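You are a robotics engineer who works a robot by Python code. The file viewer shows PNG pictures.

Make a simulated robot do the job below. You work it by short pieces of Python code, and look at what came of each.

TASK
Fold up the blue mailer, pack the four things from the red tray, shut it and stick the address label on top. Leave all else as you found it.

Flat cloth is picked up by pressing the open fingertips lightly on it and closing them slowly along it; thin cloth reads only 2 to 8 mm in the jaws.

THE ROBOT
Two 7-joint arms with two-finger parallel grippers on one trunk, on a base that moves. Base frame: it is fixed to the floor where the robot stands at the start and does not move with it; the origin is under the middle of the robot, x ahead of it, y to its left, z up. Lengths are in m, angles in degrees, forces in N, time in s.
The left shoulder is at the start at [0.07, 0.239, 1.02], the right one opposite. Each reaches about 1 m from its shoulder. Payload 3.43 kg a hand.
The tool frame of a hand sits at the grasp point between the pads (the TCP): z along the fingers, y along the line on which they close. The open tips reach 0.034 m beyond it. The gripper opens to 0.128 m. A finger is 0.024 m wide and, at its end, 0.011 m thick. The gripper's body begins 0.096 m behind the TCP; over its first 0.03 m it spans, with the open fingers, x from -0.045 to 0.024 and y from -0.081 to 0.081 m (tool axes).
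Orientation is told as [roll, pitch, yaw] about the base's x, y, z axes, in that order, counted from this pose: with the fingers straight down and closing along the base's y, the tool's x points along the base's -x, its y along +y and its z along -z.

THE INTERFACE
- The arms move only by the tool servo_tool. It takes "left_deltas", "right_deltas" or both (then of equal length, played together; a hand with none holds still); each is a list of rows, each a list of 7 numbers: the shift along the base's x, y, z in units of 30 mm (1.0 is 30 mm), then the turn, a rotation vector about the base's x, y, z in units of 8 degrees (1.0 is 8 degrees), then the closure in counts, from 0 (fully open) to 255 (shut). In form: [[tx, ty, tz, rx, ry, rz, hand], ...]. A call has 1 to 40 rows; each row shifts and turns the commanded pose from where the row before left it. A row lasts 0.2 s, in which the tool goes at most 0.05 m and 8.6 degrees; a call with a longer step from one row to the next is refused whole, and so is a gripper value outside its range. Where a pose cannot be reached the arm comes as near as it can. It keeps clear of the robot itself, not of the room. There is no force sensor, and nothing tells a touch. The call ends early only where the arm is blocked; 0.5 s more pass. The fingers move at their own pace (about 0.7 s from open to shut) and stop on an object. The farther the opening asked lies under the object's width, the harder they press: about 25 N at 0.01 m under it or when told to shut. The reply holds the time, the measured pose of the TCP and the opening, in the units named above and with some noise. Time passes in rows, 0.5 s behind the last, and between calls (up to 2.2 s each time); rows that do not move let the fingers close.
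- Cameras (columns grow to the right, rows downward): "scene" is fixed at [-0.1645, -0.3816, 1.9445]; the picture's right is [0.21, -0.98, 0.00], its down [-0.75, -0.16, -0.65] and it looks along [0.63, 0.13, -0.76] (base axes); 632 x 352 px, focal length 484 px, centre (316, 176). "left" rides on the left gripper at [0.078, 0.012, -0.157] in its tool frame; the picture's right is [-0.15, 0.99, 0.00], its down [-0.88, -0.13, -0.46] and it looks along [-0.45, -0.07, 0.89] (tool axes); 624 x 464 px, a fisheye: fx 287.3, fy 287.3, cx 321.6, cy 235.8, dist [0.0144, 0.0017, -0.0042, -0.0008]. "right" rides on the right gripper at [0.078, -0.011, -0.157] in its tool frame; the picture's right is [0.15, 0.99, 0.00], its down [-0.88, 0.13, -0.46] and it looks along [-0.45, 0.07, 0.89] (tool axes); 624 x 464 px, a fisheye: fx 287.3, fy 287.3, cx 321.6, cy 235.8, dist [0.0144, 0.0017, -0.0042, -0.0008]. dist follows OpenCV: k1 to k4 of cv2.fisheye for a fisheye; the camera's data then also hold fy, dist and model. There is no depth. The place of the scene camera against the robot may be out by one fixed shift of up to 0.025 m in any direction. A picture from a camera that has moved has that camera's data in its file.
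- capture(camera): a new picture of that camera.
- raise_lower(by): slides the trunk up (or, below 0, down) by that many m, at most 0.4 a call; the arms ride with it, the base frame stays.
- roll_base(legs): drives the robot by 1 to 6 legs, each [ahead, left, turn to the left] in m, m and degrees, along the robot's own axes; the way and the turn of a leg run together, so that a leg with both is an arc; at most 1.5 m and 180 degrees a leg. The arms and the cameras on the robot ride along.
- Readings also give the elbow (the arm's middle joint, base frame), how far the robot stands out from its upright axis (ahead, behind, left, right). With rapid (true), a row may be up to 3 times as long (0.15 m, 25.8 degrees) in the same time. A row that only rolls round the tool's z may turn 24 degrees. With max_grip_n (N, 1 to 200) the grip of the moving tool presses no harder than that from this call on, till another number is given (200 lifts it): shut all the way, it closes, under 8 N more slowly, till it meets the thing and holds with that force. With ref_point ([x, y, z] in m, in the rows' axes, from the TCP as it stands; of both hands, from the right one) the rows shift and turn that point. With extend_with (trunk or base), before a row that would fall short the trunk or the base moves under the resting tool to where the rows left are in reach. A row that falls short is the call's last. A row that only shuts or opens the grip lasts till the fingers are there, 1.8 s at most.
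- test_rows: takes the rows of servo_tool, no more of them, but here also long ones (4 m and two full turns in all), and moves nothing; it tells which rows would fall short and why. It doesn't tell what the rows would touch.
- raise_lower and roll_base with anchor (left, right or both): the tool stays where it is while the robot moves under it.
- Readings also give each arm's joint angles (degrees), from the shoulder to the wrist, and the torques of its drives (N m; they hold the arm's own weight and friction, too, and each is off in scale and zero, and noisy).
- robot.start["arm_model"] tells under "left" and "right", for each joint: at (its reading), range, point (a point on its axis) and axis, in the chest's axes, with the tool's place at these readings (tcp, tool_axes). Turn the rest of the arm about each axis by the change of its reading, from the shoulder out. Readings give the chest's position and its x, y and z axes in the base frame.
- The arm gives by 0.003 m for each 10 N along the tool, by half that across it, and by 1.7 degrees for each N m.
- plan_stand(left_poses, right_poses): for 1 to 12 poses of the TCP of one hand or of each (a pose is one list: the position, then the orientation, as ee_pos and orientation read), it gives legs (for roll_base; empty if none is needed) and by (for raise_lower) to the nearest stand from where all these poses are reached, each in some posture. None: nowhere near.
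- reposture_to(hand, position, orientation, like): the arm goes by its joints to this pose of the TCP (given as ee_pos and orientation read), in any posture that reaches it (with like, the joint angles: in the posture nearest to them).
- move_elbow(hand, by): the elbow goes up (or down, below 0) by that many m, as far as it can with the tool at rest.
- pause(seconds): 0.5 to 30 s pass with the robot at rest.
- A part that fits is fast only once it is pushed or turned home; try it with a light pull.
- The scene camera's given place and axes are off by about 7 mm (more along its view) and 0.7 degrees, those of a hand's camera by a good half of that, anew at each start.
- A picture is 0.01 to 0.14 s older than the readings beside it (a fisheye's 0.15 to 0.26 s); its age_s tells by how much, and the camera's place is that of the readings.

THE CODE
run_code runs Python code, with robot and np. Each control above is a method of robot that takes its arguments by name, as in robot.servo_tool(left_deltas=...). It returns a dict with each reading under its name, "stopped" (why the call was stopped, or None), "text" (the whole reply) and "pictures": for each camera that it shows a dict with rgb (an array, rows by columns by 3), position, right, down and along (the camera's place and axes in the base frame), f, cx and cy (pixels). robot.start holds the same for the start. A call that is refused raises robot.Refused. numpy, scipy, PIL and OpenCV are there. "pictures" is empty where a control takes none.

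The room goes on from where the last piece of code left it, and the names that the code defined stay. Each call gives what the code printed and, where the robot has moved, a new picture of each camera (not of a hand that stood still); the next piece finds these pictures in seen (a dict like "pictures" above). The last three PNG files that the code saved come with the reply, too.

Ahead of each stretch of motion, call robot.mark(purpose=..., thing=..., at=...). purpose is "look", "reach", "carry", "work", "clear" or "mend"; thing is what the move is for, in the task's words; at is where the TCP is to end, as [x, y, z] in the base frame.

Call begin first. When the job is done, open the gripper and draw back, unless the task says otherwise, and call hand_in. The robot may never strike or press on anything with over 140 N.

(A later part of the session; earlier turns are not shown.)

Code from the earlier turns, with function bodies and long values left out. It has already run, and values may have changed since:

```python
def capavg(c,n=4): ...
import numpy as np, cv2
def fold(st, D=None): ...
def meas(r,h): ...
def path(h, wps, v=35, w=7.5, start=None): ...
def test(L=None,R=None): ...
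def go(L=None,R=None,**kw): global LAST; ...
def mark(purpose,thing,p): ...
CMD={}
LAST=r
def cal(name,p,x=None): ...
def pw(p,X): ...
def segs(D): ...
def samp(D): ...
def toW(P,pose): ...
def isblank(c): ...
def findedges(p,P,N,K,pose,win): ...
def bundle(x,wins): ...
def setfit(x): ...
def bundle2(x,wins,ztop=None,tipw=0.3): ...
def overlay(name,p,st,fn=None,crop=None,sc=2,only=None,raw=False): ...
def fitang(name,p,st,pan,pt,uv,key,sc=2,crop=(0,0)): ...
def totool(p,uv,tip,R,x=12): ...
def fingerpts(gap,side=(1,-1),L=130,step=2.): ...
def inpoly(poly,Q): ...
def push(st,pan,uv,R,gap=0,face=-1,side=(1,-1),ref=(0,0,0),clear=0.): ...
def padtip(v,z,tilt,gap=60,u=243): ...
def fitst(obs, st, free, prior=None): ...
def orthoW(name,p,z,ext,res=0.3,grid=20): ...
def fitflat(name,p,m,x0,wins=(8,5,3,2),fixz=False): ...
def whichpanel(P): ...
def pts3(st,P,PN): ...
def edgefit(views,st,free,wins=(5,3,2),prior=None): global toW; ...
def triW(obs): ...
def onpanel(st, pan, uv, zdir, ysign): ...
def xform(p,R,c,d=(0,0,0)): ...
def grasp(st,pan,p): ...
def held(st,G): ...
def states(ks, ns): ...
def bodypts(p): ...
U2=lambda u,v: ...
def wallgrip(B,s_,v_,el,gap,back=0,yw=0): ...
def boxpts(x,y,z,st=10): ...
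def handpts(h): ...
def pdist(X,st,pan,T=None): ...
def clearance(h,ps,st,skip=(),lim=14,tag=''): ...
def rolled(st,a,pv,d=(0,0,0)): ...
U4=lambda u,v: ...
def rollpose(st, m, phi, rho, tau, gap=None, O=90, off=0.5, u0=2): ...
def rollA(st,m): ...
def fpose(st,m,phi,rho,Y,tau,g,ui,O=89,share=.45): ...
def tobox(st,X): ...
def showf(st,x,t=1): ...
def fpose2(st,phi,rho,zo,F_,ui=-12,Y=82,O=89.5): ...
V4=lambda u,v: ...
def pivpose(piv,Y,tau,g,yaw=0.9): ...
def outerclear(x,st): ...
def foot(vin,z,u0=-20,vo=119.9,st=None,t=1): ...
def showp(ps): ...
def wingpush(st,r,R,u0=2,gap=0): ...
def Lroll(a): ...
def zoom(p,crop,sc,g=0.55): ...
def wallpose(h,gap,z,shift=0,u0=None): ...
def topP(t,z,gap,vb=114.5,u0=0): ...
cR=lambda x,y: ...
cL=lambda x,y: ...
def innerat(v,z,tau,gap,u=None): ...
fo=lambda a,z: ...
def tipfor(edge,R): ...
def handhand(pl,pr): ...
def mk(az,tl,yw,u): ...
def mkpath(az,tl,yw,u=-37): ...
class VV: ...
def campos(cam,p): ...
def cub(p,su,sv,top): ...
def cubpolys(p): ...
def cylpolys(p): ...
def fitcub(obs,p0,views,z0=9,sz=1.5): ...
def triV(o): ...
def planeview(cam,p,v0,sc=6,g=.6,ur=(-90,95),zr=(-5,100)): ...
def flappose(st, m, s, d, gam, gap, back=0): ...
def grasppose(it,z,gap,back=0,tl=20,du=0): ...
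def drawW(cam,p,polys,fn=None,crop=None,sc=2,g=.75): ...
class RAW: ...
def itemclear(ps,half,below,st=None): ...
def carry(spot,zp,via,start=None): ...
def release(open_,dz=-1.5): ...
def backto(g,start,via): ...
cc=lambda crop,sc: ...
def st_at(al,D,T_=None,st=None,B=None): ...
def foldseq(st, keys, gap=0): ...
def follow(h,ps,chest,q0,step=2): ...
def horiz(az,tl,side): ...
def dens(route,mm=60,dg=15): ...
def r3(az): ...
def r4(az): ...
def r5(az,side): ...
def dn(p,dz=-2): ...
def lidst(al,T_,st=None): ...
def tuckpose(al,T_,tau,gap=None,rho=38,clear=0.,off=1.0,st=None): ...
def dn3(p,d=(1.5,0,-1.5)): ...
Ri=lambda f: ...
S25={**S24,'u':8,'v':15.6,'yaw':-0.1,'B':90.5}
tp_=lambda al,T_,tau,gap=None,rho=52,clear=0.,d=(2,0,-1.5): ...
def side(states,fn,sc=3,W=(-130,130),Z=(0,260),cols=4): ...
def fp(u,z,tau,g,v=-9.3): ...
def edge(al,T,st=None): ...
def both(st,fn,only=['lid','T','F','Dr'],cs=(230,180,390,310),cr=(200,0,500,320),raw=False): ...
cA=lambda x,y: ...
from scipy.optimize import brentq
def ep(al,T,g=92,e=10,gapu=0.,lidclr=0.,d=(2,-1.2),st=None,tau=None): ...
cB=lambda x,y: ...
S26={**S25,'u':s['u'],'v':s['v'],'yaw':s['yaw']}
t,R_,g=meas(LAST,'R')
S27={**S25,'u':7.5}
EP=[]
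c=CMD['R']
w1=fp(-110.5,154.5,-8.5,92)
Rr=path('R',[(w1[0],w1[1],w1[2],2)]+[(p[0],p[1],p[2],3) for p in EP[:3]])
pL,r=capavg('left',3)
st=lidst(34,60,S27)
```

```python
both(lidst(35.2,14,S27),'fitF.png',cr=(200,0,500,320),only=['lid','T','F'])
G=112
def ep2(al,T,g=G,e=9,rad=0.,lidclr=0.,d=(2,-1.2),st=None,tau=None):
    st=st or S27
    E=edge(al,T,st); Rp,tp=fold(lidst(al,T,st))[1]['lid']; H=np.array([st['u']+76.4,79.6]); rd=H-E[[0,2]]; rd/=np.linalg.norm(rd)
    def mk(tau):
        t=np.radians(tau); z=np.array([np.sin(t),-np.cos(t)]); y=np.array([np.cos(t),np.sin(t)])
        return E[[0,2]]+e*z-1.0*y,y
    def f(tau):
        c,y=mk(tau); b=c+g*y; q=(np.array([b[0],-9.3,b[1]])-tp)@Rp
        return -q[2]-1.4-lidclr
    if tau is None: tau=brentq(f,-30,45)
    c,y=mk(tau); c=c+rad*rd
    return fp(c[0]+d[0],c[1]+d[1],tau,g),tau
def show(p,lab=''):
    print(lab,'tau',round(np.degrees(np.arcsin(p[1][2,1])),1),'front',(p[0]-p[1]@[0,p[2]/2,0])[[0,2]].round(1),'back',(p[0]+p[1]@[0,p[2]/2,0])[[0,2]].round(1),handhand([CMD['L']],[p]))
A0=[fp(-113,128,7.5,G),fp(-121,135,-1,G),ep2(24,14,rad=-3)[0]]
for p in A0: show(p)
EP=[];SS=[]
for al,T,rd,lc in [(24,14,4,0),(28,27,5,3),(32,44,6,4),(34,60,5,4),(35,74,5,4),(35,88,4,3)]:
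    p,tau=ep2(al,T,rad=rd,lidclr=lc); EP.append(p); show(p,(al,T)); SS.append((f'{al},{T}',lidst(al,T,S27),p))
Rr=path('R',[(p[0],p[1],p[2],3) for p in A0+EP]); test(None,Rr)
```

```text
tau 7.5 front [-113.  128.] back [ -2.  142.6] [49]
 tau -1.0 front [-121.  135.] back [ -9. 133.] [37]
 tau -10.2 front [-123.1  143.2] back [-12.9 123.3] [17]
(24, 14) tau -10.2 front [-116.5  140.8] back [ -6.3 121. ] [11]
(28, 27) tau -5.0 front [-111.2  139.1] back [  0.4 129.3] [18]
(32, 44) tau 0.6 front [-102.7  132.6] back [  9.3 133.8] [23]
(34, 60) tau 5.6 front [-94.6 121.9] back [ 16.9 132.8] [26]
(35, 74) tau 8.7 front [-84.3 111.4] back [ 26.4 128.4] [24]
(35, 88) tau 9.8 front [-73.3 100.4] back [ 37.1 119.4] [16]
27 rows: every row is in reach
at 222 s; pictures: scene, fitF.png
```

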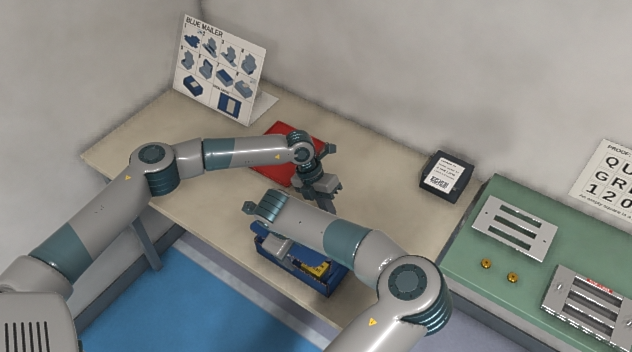

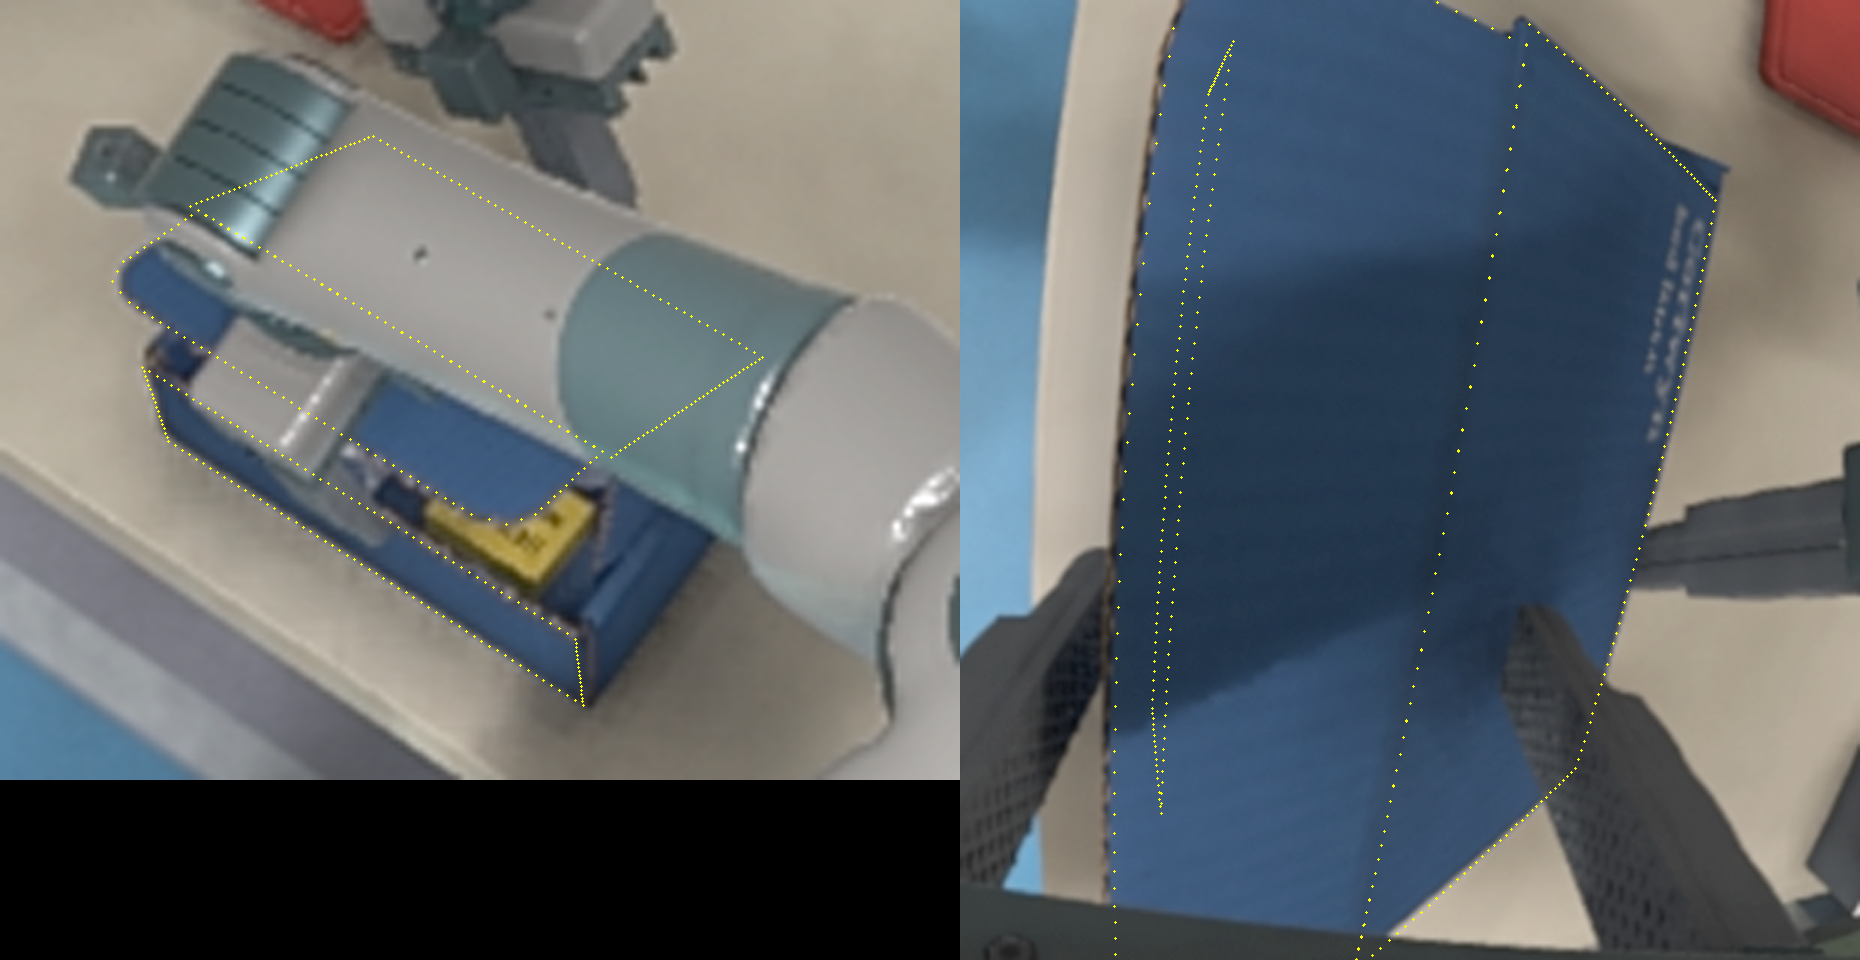

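```python
G=109
A0=[fp(-111,128,7.7,G),fp(-119,135,-1,G),ep2(24,14,g=G,rad=-3)[0]]
for p in A0: show(p)
mark('mend','tuck flap of the blue mailer',A0[-1])
Rr=path('R',[(p[0],p[1],p[2],2) for p in A0])
r=go(None,Rr)
pS,r=capavg('scene',4); pR,r=capavg('right',3); pL,r=capavg('left',3)
st=lidst(24,14,S27)
both(st,'fitG.png',cr=(230,0,530,320),only=['lid','T','F'])
overlay('left',pL,st,'c5.png',crop=(100,150,520,400),sc=3,only=['lid','B','base'])
t,R_,g=meas(LAST,'R'); print(t-R_@[0,g/2,0], t+R_@[0,g/2,0],edge(24,14,S27))
```

```text
tau 7.7 front [-111.  128.] back [ -3.  142.6] [50]
 tau -1.0 front [-119.  135.] back [-10.  133.1] [37]
 tau -9.8 front [-123.   143.1] back [-15.6 124.5] [20]
t 223.2 stopped None
L tip [ 96.7 -14.   58.7] err [-4.3 -1.   1.7] rot err [0.3 0.1 0.1] gap 0.3 q [ 87  13 -93  59 -73  68  41] tq [33.4, -1.27, 10.01, -1.21, 0.05, -0.39, -0.05]
R tip [-71.9 -10.  135.7] err [-2.6 -0.6  1.8] rot err [ 0.2 -0.4 -0.2] gap 109.0 q [ 103   16 -103   88  -68   84  -20] tq [33.1, -0.71, 8.9, -2.8, 0.94, -0.08, -0.18]
[-125.7037   -9.7921  144.558 ] [-18.1685 -10.293  126.7555] [-119.6798   -9.1781  152.0397]
at 223 s; pictures: scene, right, fitG.png, c5.png
```

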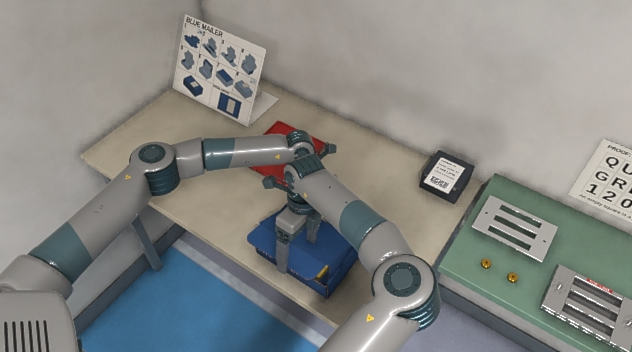

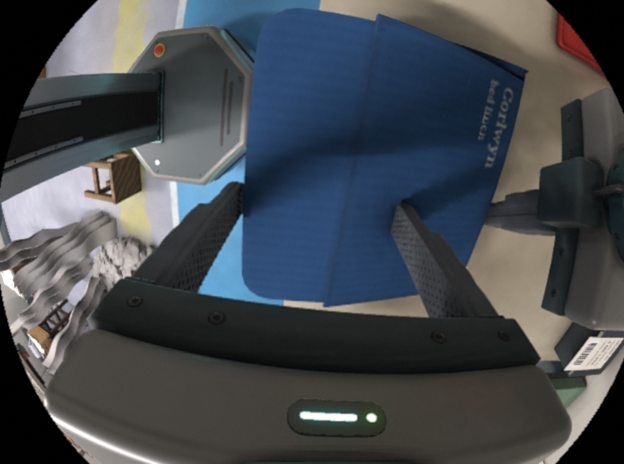

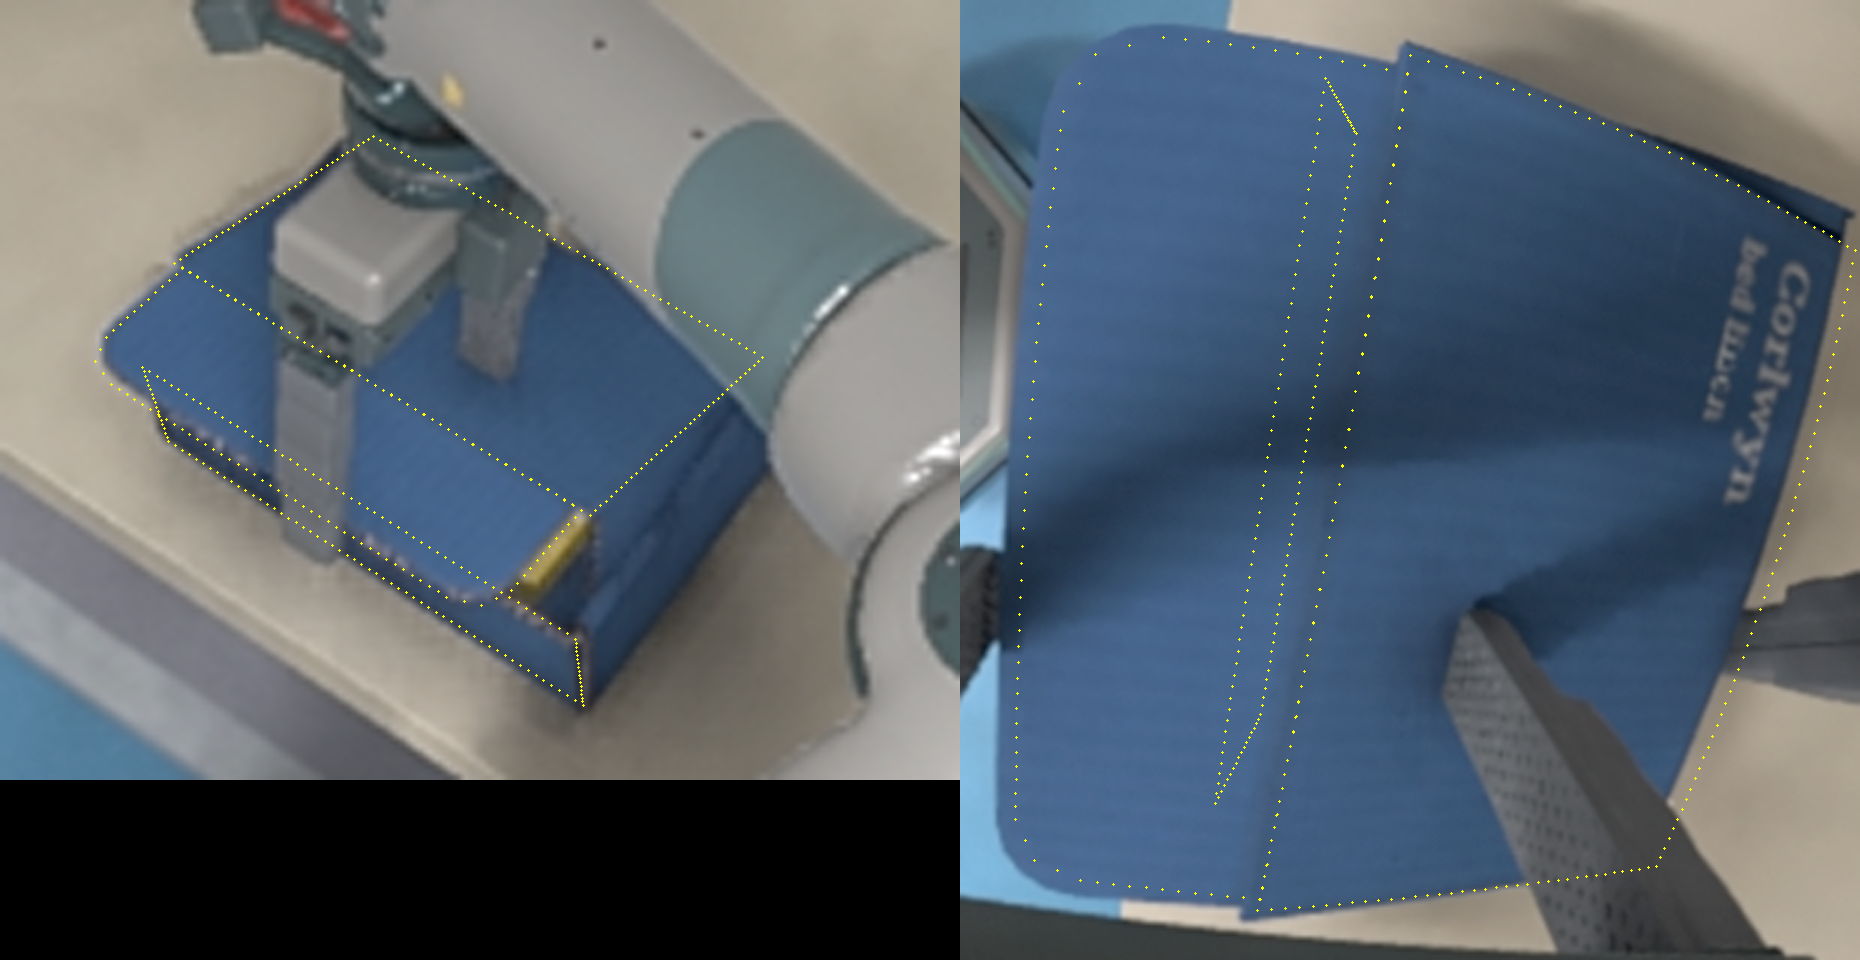

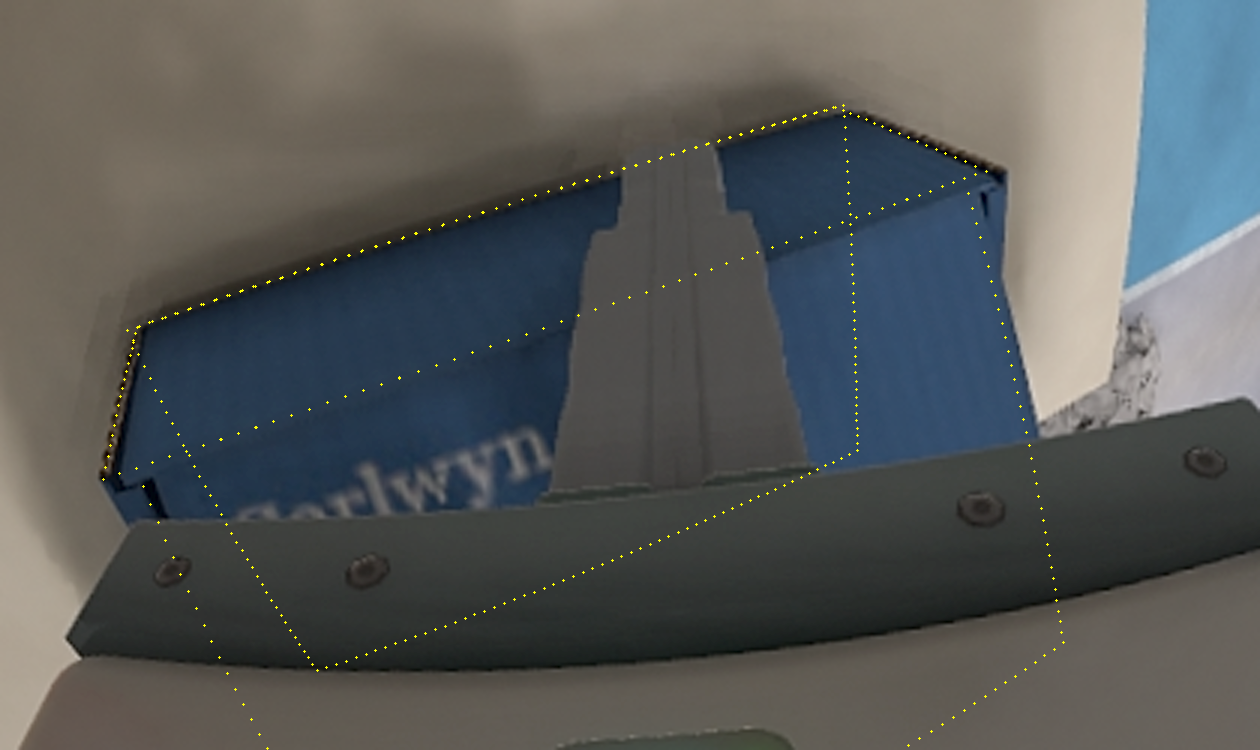

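```python
EP=[]
for al,T,rd,lc in [(25.3,14,6,0.5),(29.3,27,7,3),(33,44,7,4),(35,60,6,4),(35.5,74,5,4),(35.5,88,4,3)]:
    p,tau=ep2(al,T,g=G,e=12,rad=rd,lidclr=lc); EP.append(p); show(p,(al,T))
mark('work','tuck flap of the blue mailer',EP[2])
Rr=path('R',[(p[0],p[1],p[2],n) for p,n in zip(EP[:3],(3,3,3))])
r=go(None,Rr)
pS,r=capavg('scene',4); pR,r=capavg('right',3); pL,r=capavg('left',3)
st=lidst(33,44,S27)
both(st,'fitH.png',cr=(200,0,500,320),only=['lid','T','F'])
overlay('left',pL,st,'c6.png',crop=(100,150,520,400),sc=3,only=['lid','B','base'])
```

```text
(25.3, 14) tau -9.3 front [-113.3  141.6] back [ -5.7 124. ] [12]
(29.3, 27) tau -4.2 front [-107.8  139.8] back [  0.9 131.9] [19]
(33, 44) tau 2.1 front [-100.2  132.5] back [  8.7 136.4] [25]
(35, 60) tau 7.3 front [-92.  121.8] back [ 16.1 135.6] [30]
(35.5, 74) tau 11.1 front [-83.  109.9] back [ 23.9 130.9] [28]
(35.5, 88) tau 12.2 front [-72.   98.9] back [ 34.6 121.9] [21]
t 225.6 stopped None
L tip [100.  -13.8  60.7] err [-1.  -0.8  3.7] rot err [ 0.3 -0.3  0.4] gap 0.3 q [ 87  13 -93  58 -73  68  41] tq [31.29, -3.15, 9.23, 1.56, 1.16, 1.01, -0.01]
R tip [-52.2 -10.7 137.3] err [-6.4 -1.3  2.8] rot err [ 0.   1.  -0.2] gap 110.6 q [ 106   17 -105   94  -77   79  -14] tq [36.1, 2.5, 8.05, -7.65, -2.1, -1.17, 0.0]
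at 226 s; pictures: scene, right, fitH.png, c6.png
```

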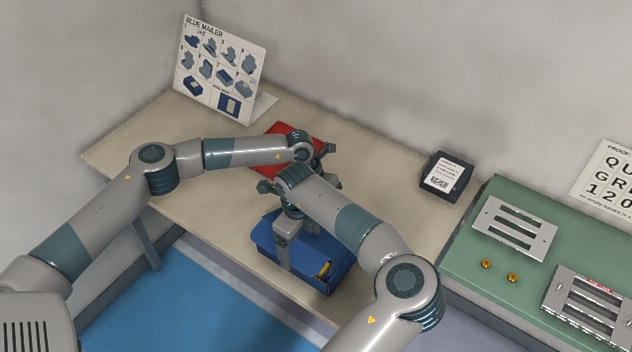

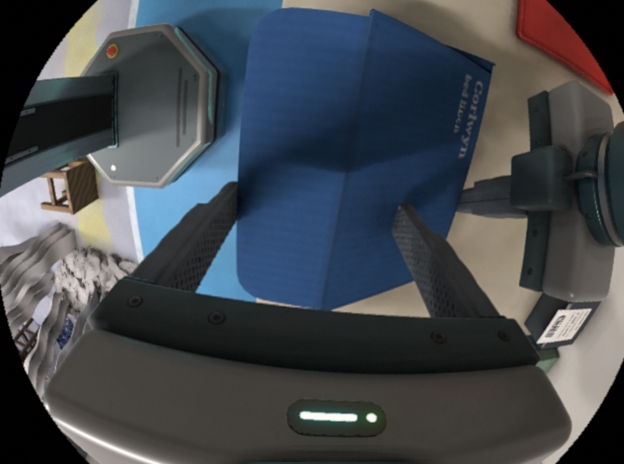

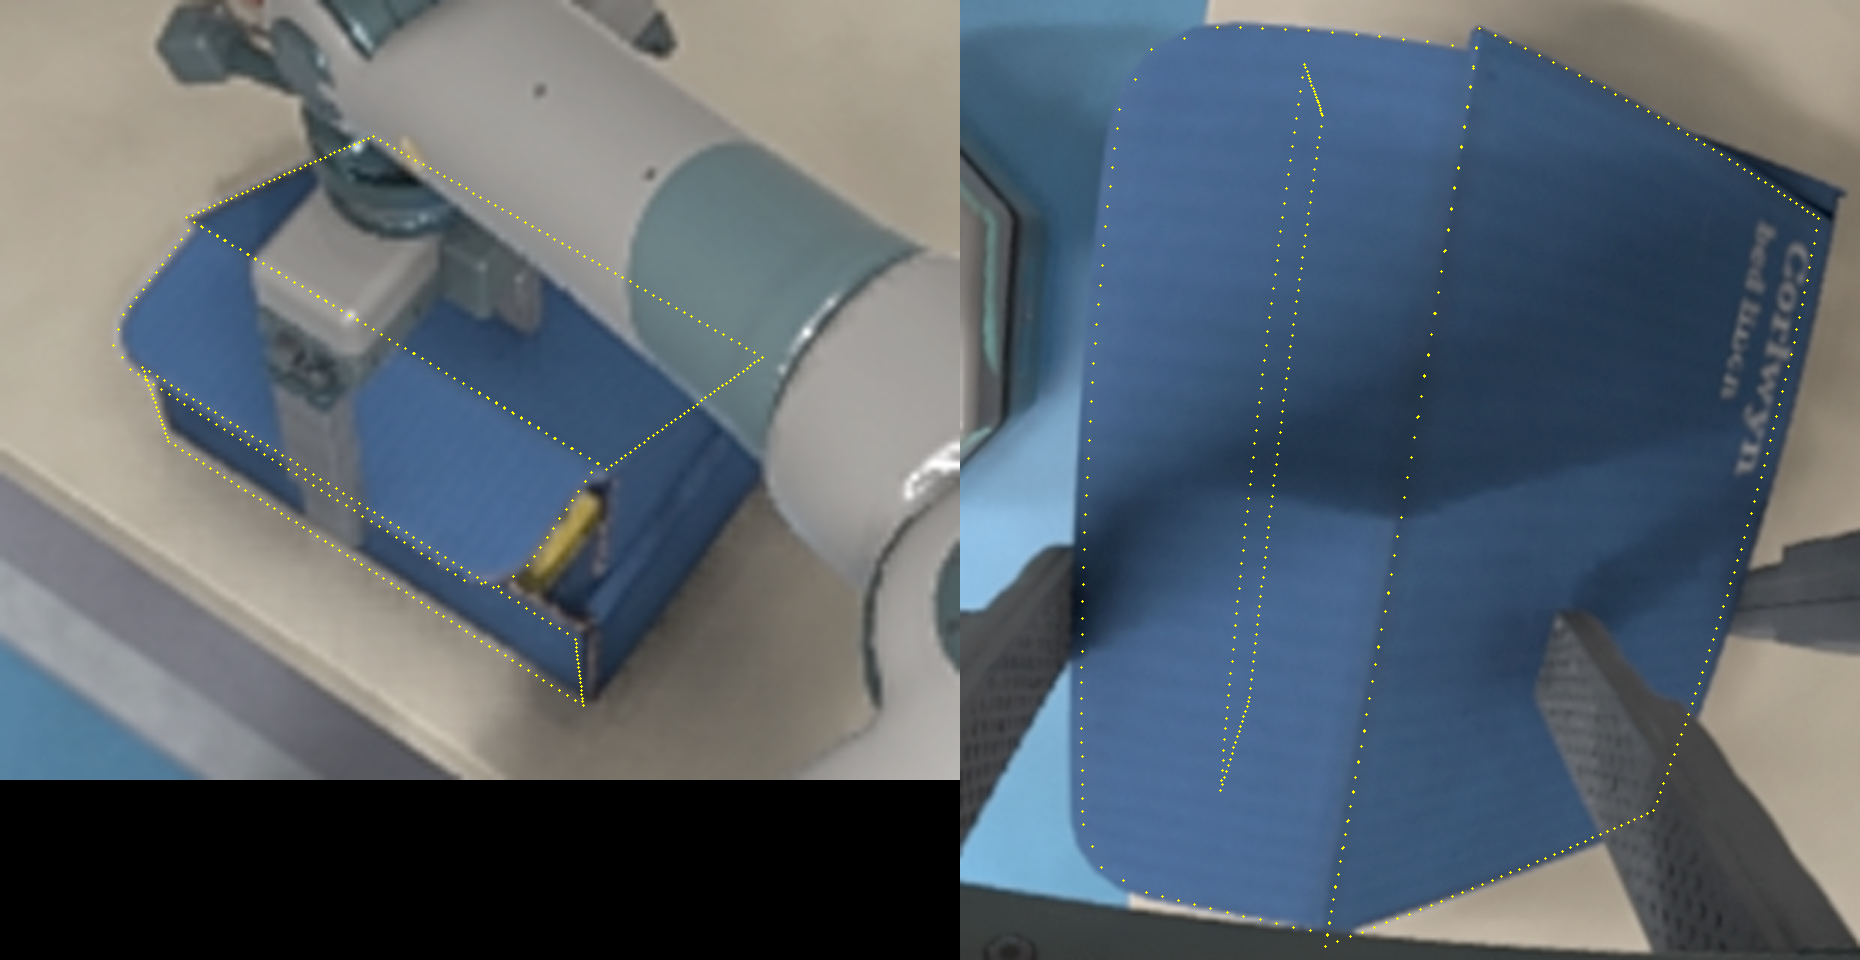

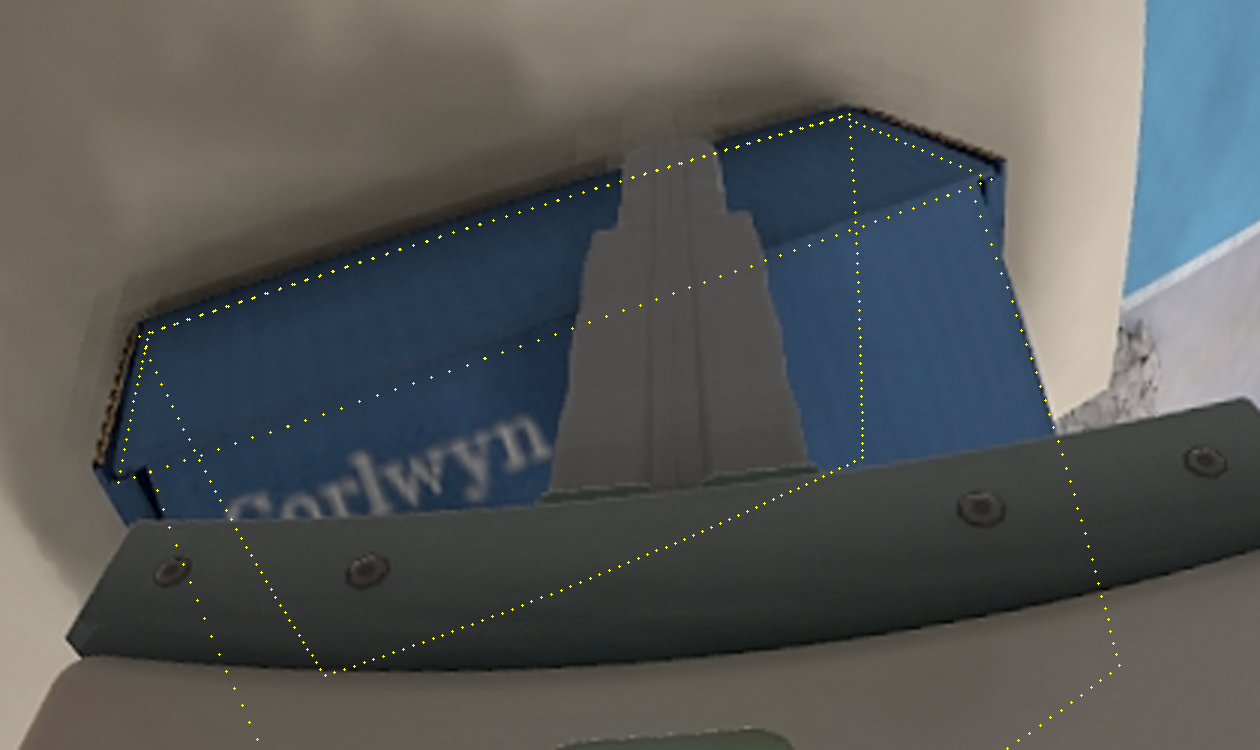

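```python
EP=[];SS=[]
for al,T,rd,lc in [(36,55,7,5),(39,70,6,6),(41,86,5,8)]:
    p,tau=ep2(al,T,g=G,e=12.5,rad=rd,lidclr=lc); EP.append(p); show(p,(al,T)); SS.append((f'{al},{T}',lidst(al,T,S27),p))
for al,T,rd,e_,g,tau in [(42,74,0,12.5,100,10),(43,60,-5,11,88,10),(43,57,-6,-8,76,12)]:
    p,_=ep2(al,T,g=g,e=e_,rad=rd,tau=tau); EP.append(p); show(p,(al,T)); SS.append((f'{al},{T}',lidst(al,T,S27),p))
side(SS,'side4.png',cols=3)
Rr=path('R',[(p[0],p[1],p[2],n) for p,n in zip(EP,(3,3,3,2,2,2))]); test(None,Rr)
```

```text
(36, 55) tau 5.1 front [-92.7 129.3] back [ 15.9 139.1] [25]
(39, 70) tau 8.2 front [-82.2 123.2] back [ 25.7 138.8] [22]
(41, 86) tau 10.4 front [-69.2 114.7] back [ 38.  134.5] [13]
(42, 74) tau 10.0 front [-81.8 130.1] back [ 16.7 147.5] [32]
(43, 60) tau 10.0 front [-92.1 151.7] back [ -5.5 167. ] [54]
(43, 57) tau 12.0 front [-97.5 174.2] back [-23.2 190. ] [68]
15 rows: every row is in reach
at 226 s; pictures: scene, side4.png
```

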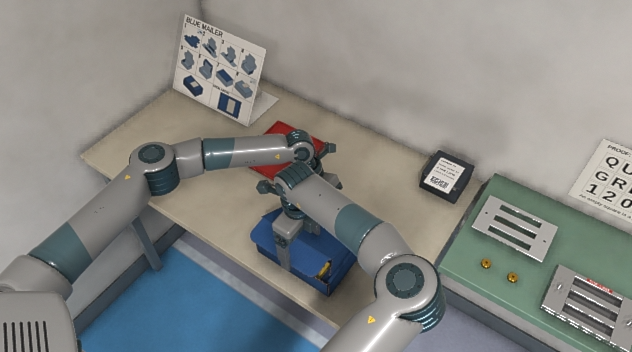

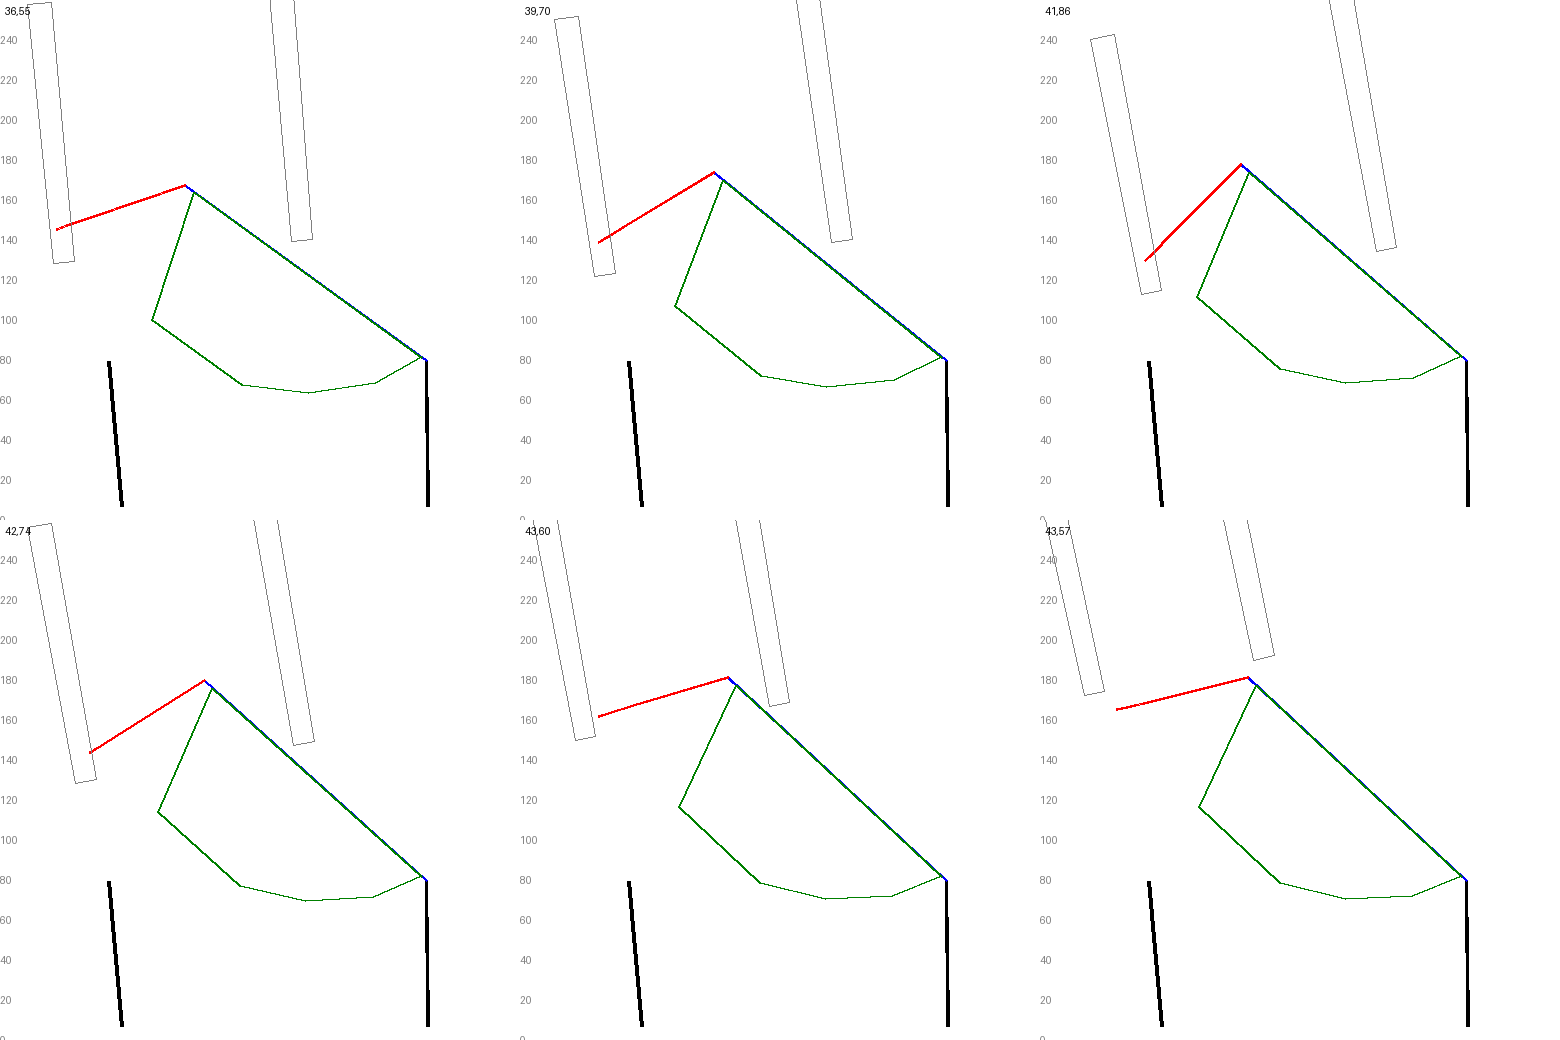

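View /workdir/runs/start0/side4.png

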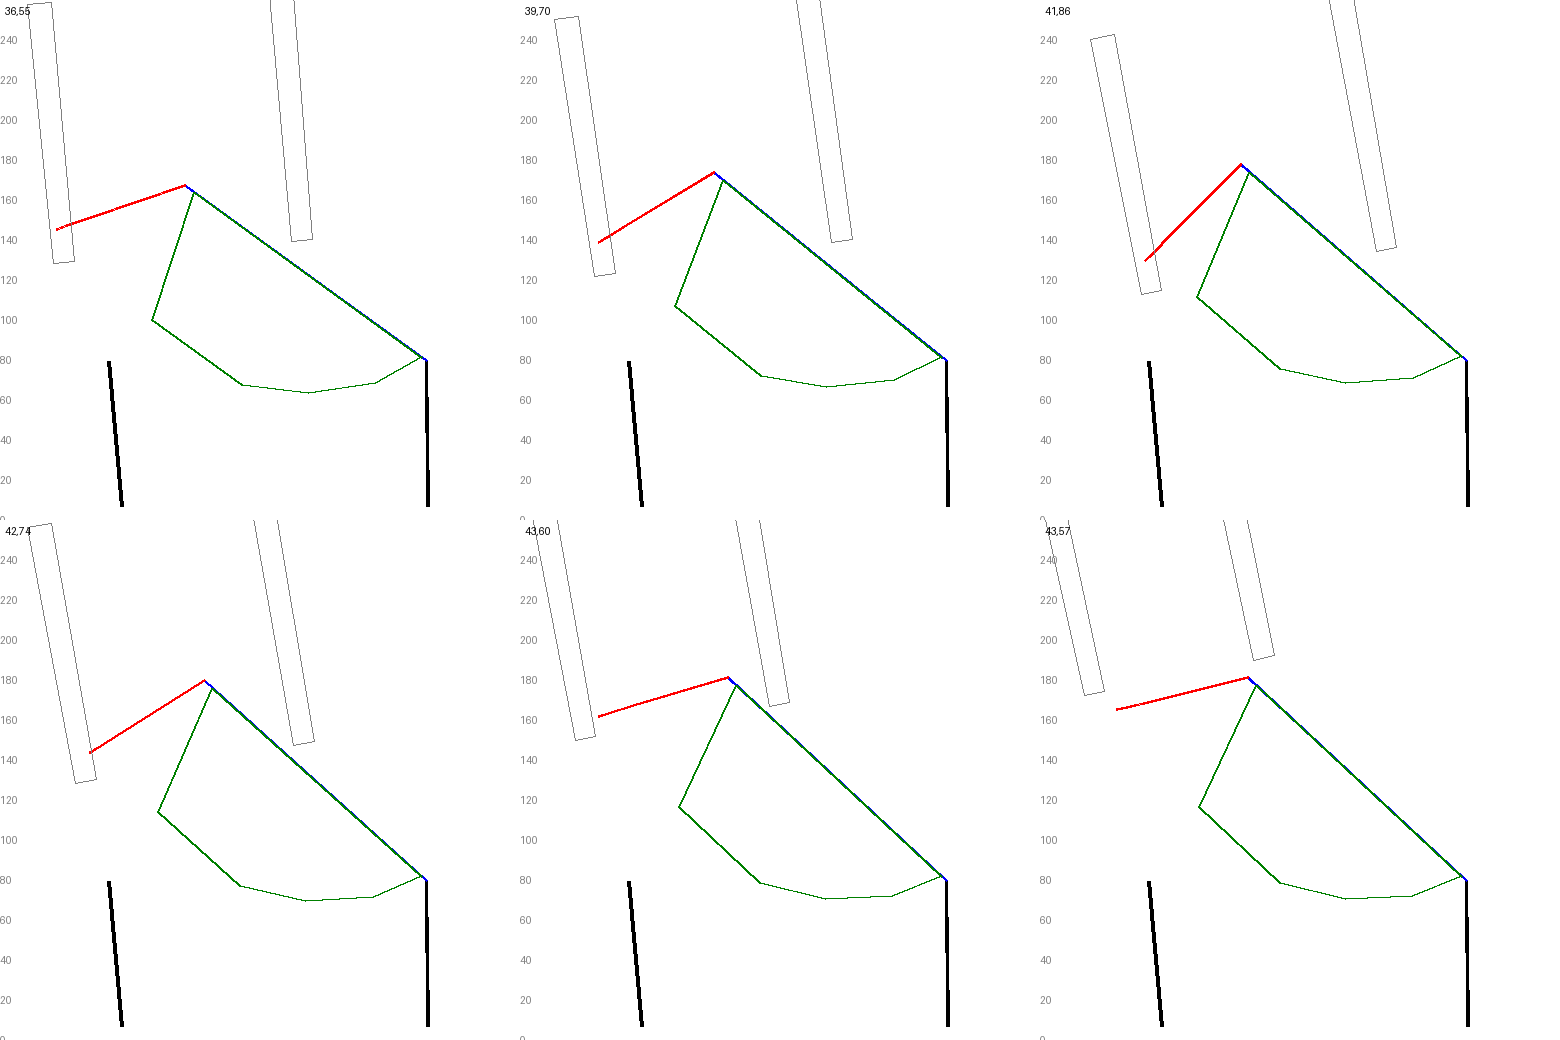

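```python
EP=[]
for al,T,rd,e_,g,tau in [(36,55,7,12.5,G,6),(39,70,6,12.5,G,10.5),(41,86,5,12.5,G,14),(42,74,0,12.5,G,13),(43,60,-5,11,96,12),(43,57,-5,-8,76,13)]:
    p,_=ep2(al,T,g=g,e=e_,rad=rd,tau=tau); EP.append(p); show(p,(al,T))
mark('work','tuck flap of the blue mailer',EP[-1])
Rr=path('R',[(p[0],p[1],p[2],n) for p,n in zip(EP,(3,3,3,2,2,2))])
r=go(None,Rr)
pS,r=capavg('scene',4); pR,r=capavg('right',3)
st=lidst(43,57,S27)
both(st,'fitI.png',cr=(200,0,500,320),only=['lid','T','F'])
```

```text
(36, 55) tau 6.0 front [-92.5 129.4] back [ 15.9 140.7] [28]
(39, 70) tau 10.5 front [-81.7 123.3] back [ 25.5 143.1] [24]
(41, 86) tau 14.0 front [-68.4 114.8] back [ 37.4 141.2] [15]
(42, 74) tau 13.0 front [-81.2 130.2] back [ 25.  154.7] [27]
(43, 60) tau 12.0 front [-91.8 151.7] back [  2.2 171.7] [46]
(43, 57) tau 13.0 front [-96.7 173.7] back [-22.7 190.8] [68]
t 229.2 stopped None
L tip [ 97.1 -14.1  59.5] err [-3.9 -1.1  2.5] rot err [ 0.4  0.2 -0. ] gap 0.3 q [ 87  13 -92  58 -73  69  41] tq [32.72, -2.1, 10.05, -1.63, -0.02, -0.41, -0.05]
R tip [-63.7 -11.  183.1] err [-4.  -1.6  0.8] rot err [ 0.1 -0.  -0.1] gap 76.0 q [ 113   18 -105  106  -84   76   -4] tq [32.72, 2.04, 9.6, -4.37, 0.14, -0.17, 0.02]
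at 229 s; pictures: scene, right, fitI.png
```

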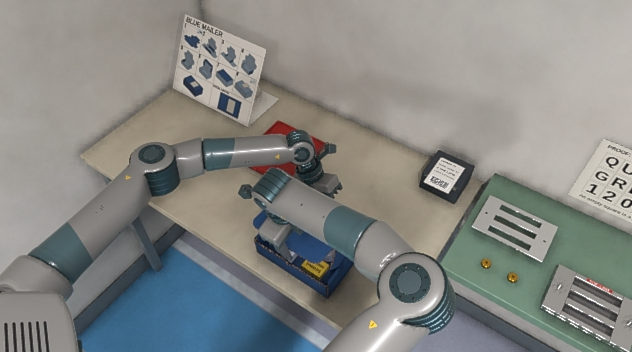

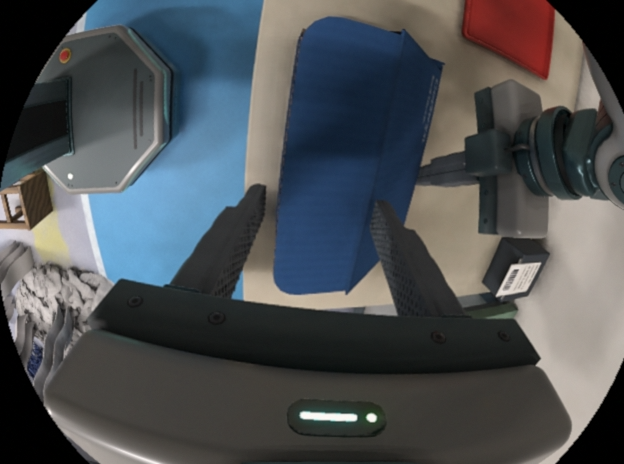

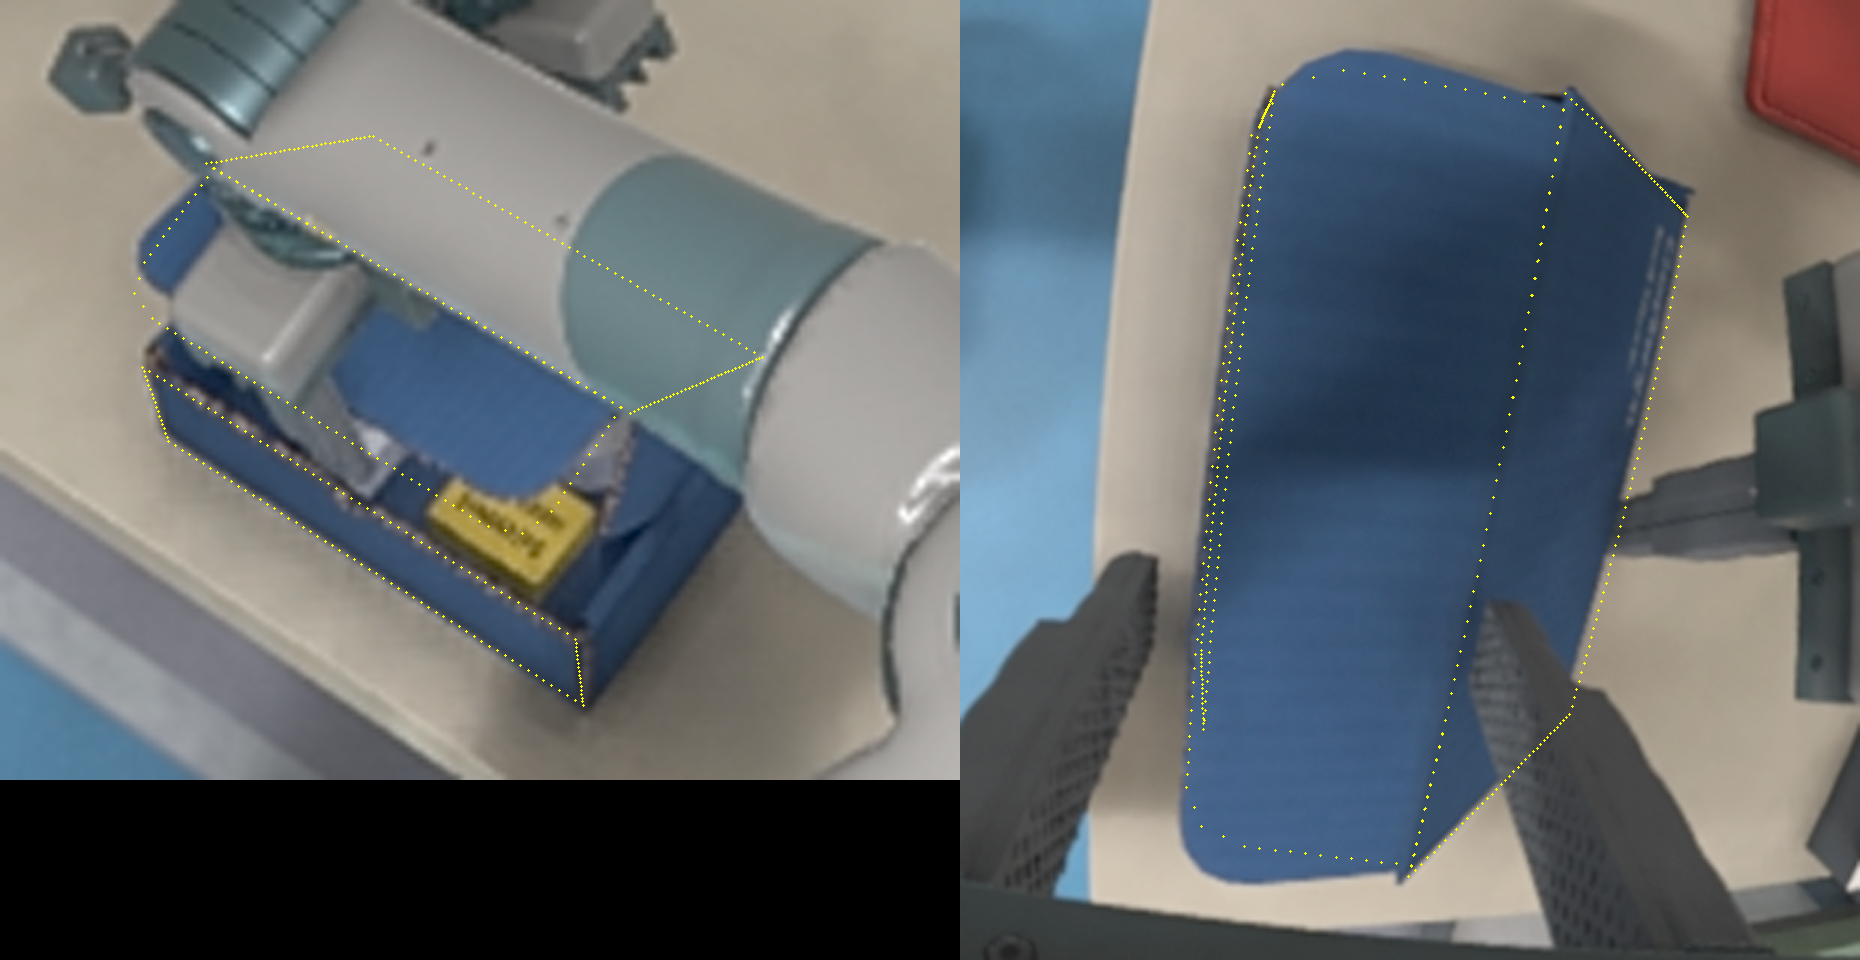

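```python
both(lidst(43.3,42,S27),'fitJ.png',cr=(200,0,500,320),only=['lid','T','F'])
print(edge(43.3,42,S27)); t,R_,g=meas(LAST,'R'); print(t-R_@[0,g/2,0], t+R_@[0,g/2,0])
```

```text
[-92.9296  -9.2248 183.5599]
[-100.7361  -10.8495  174.5233] [-26.6845 -11.1378 191.6196]
at 229 s; pictures: fitJ.png
```

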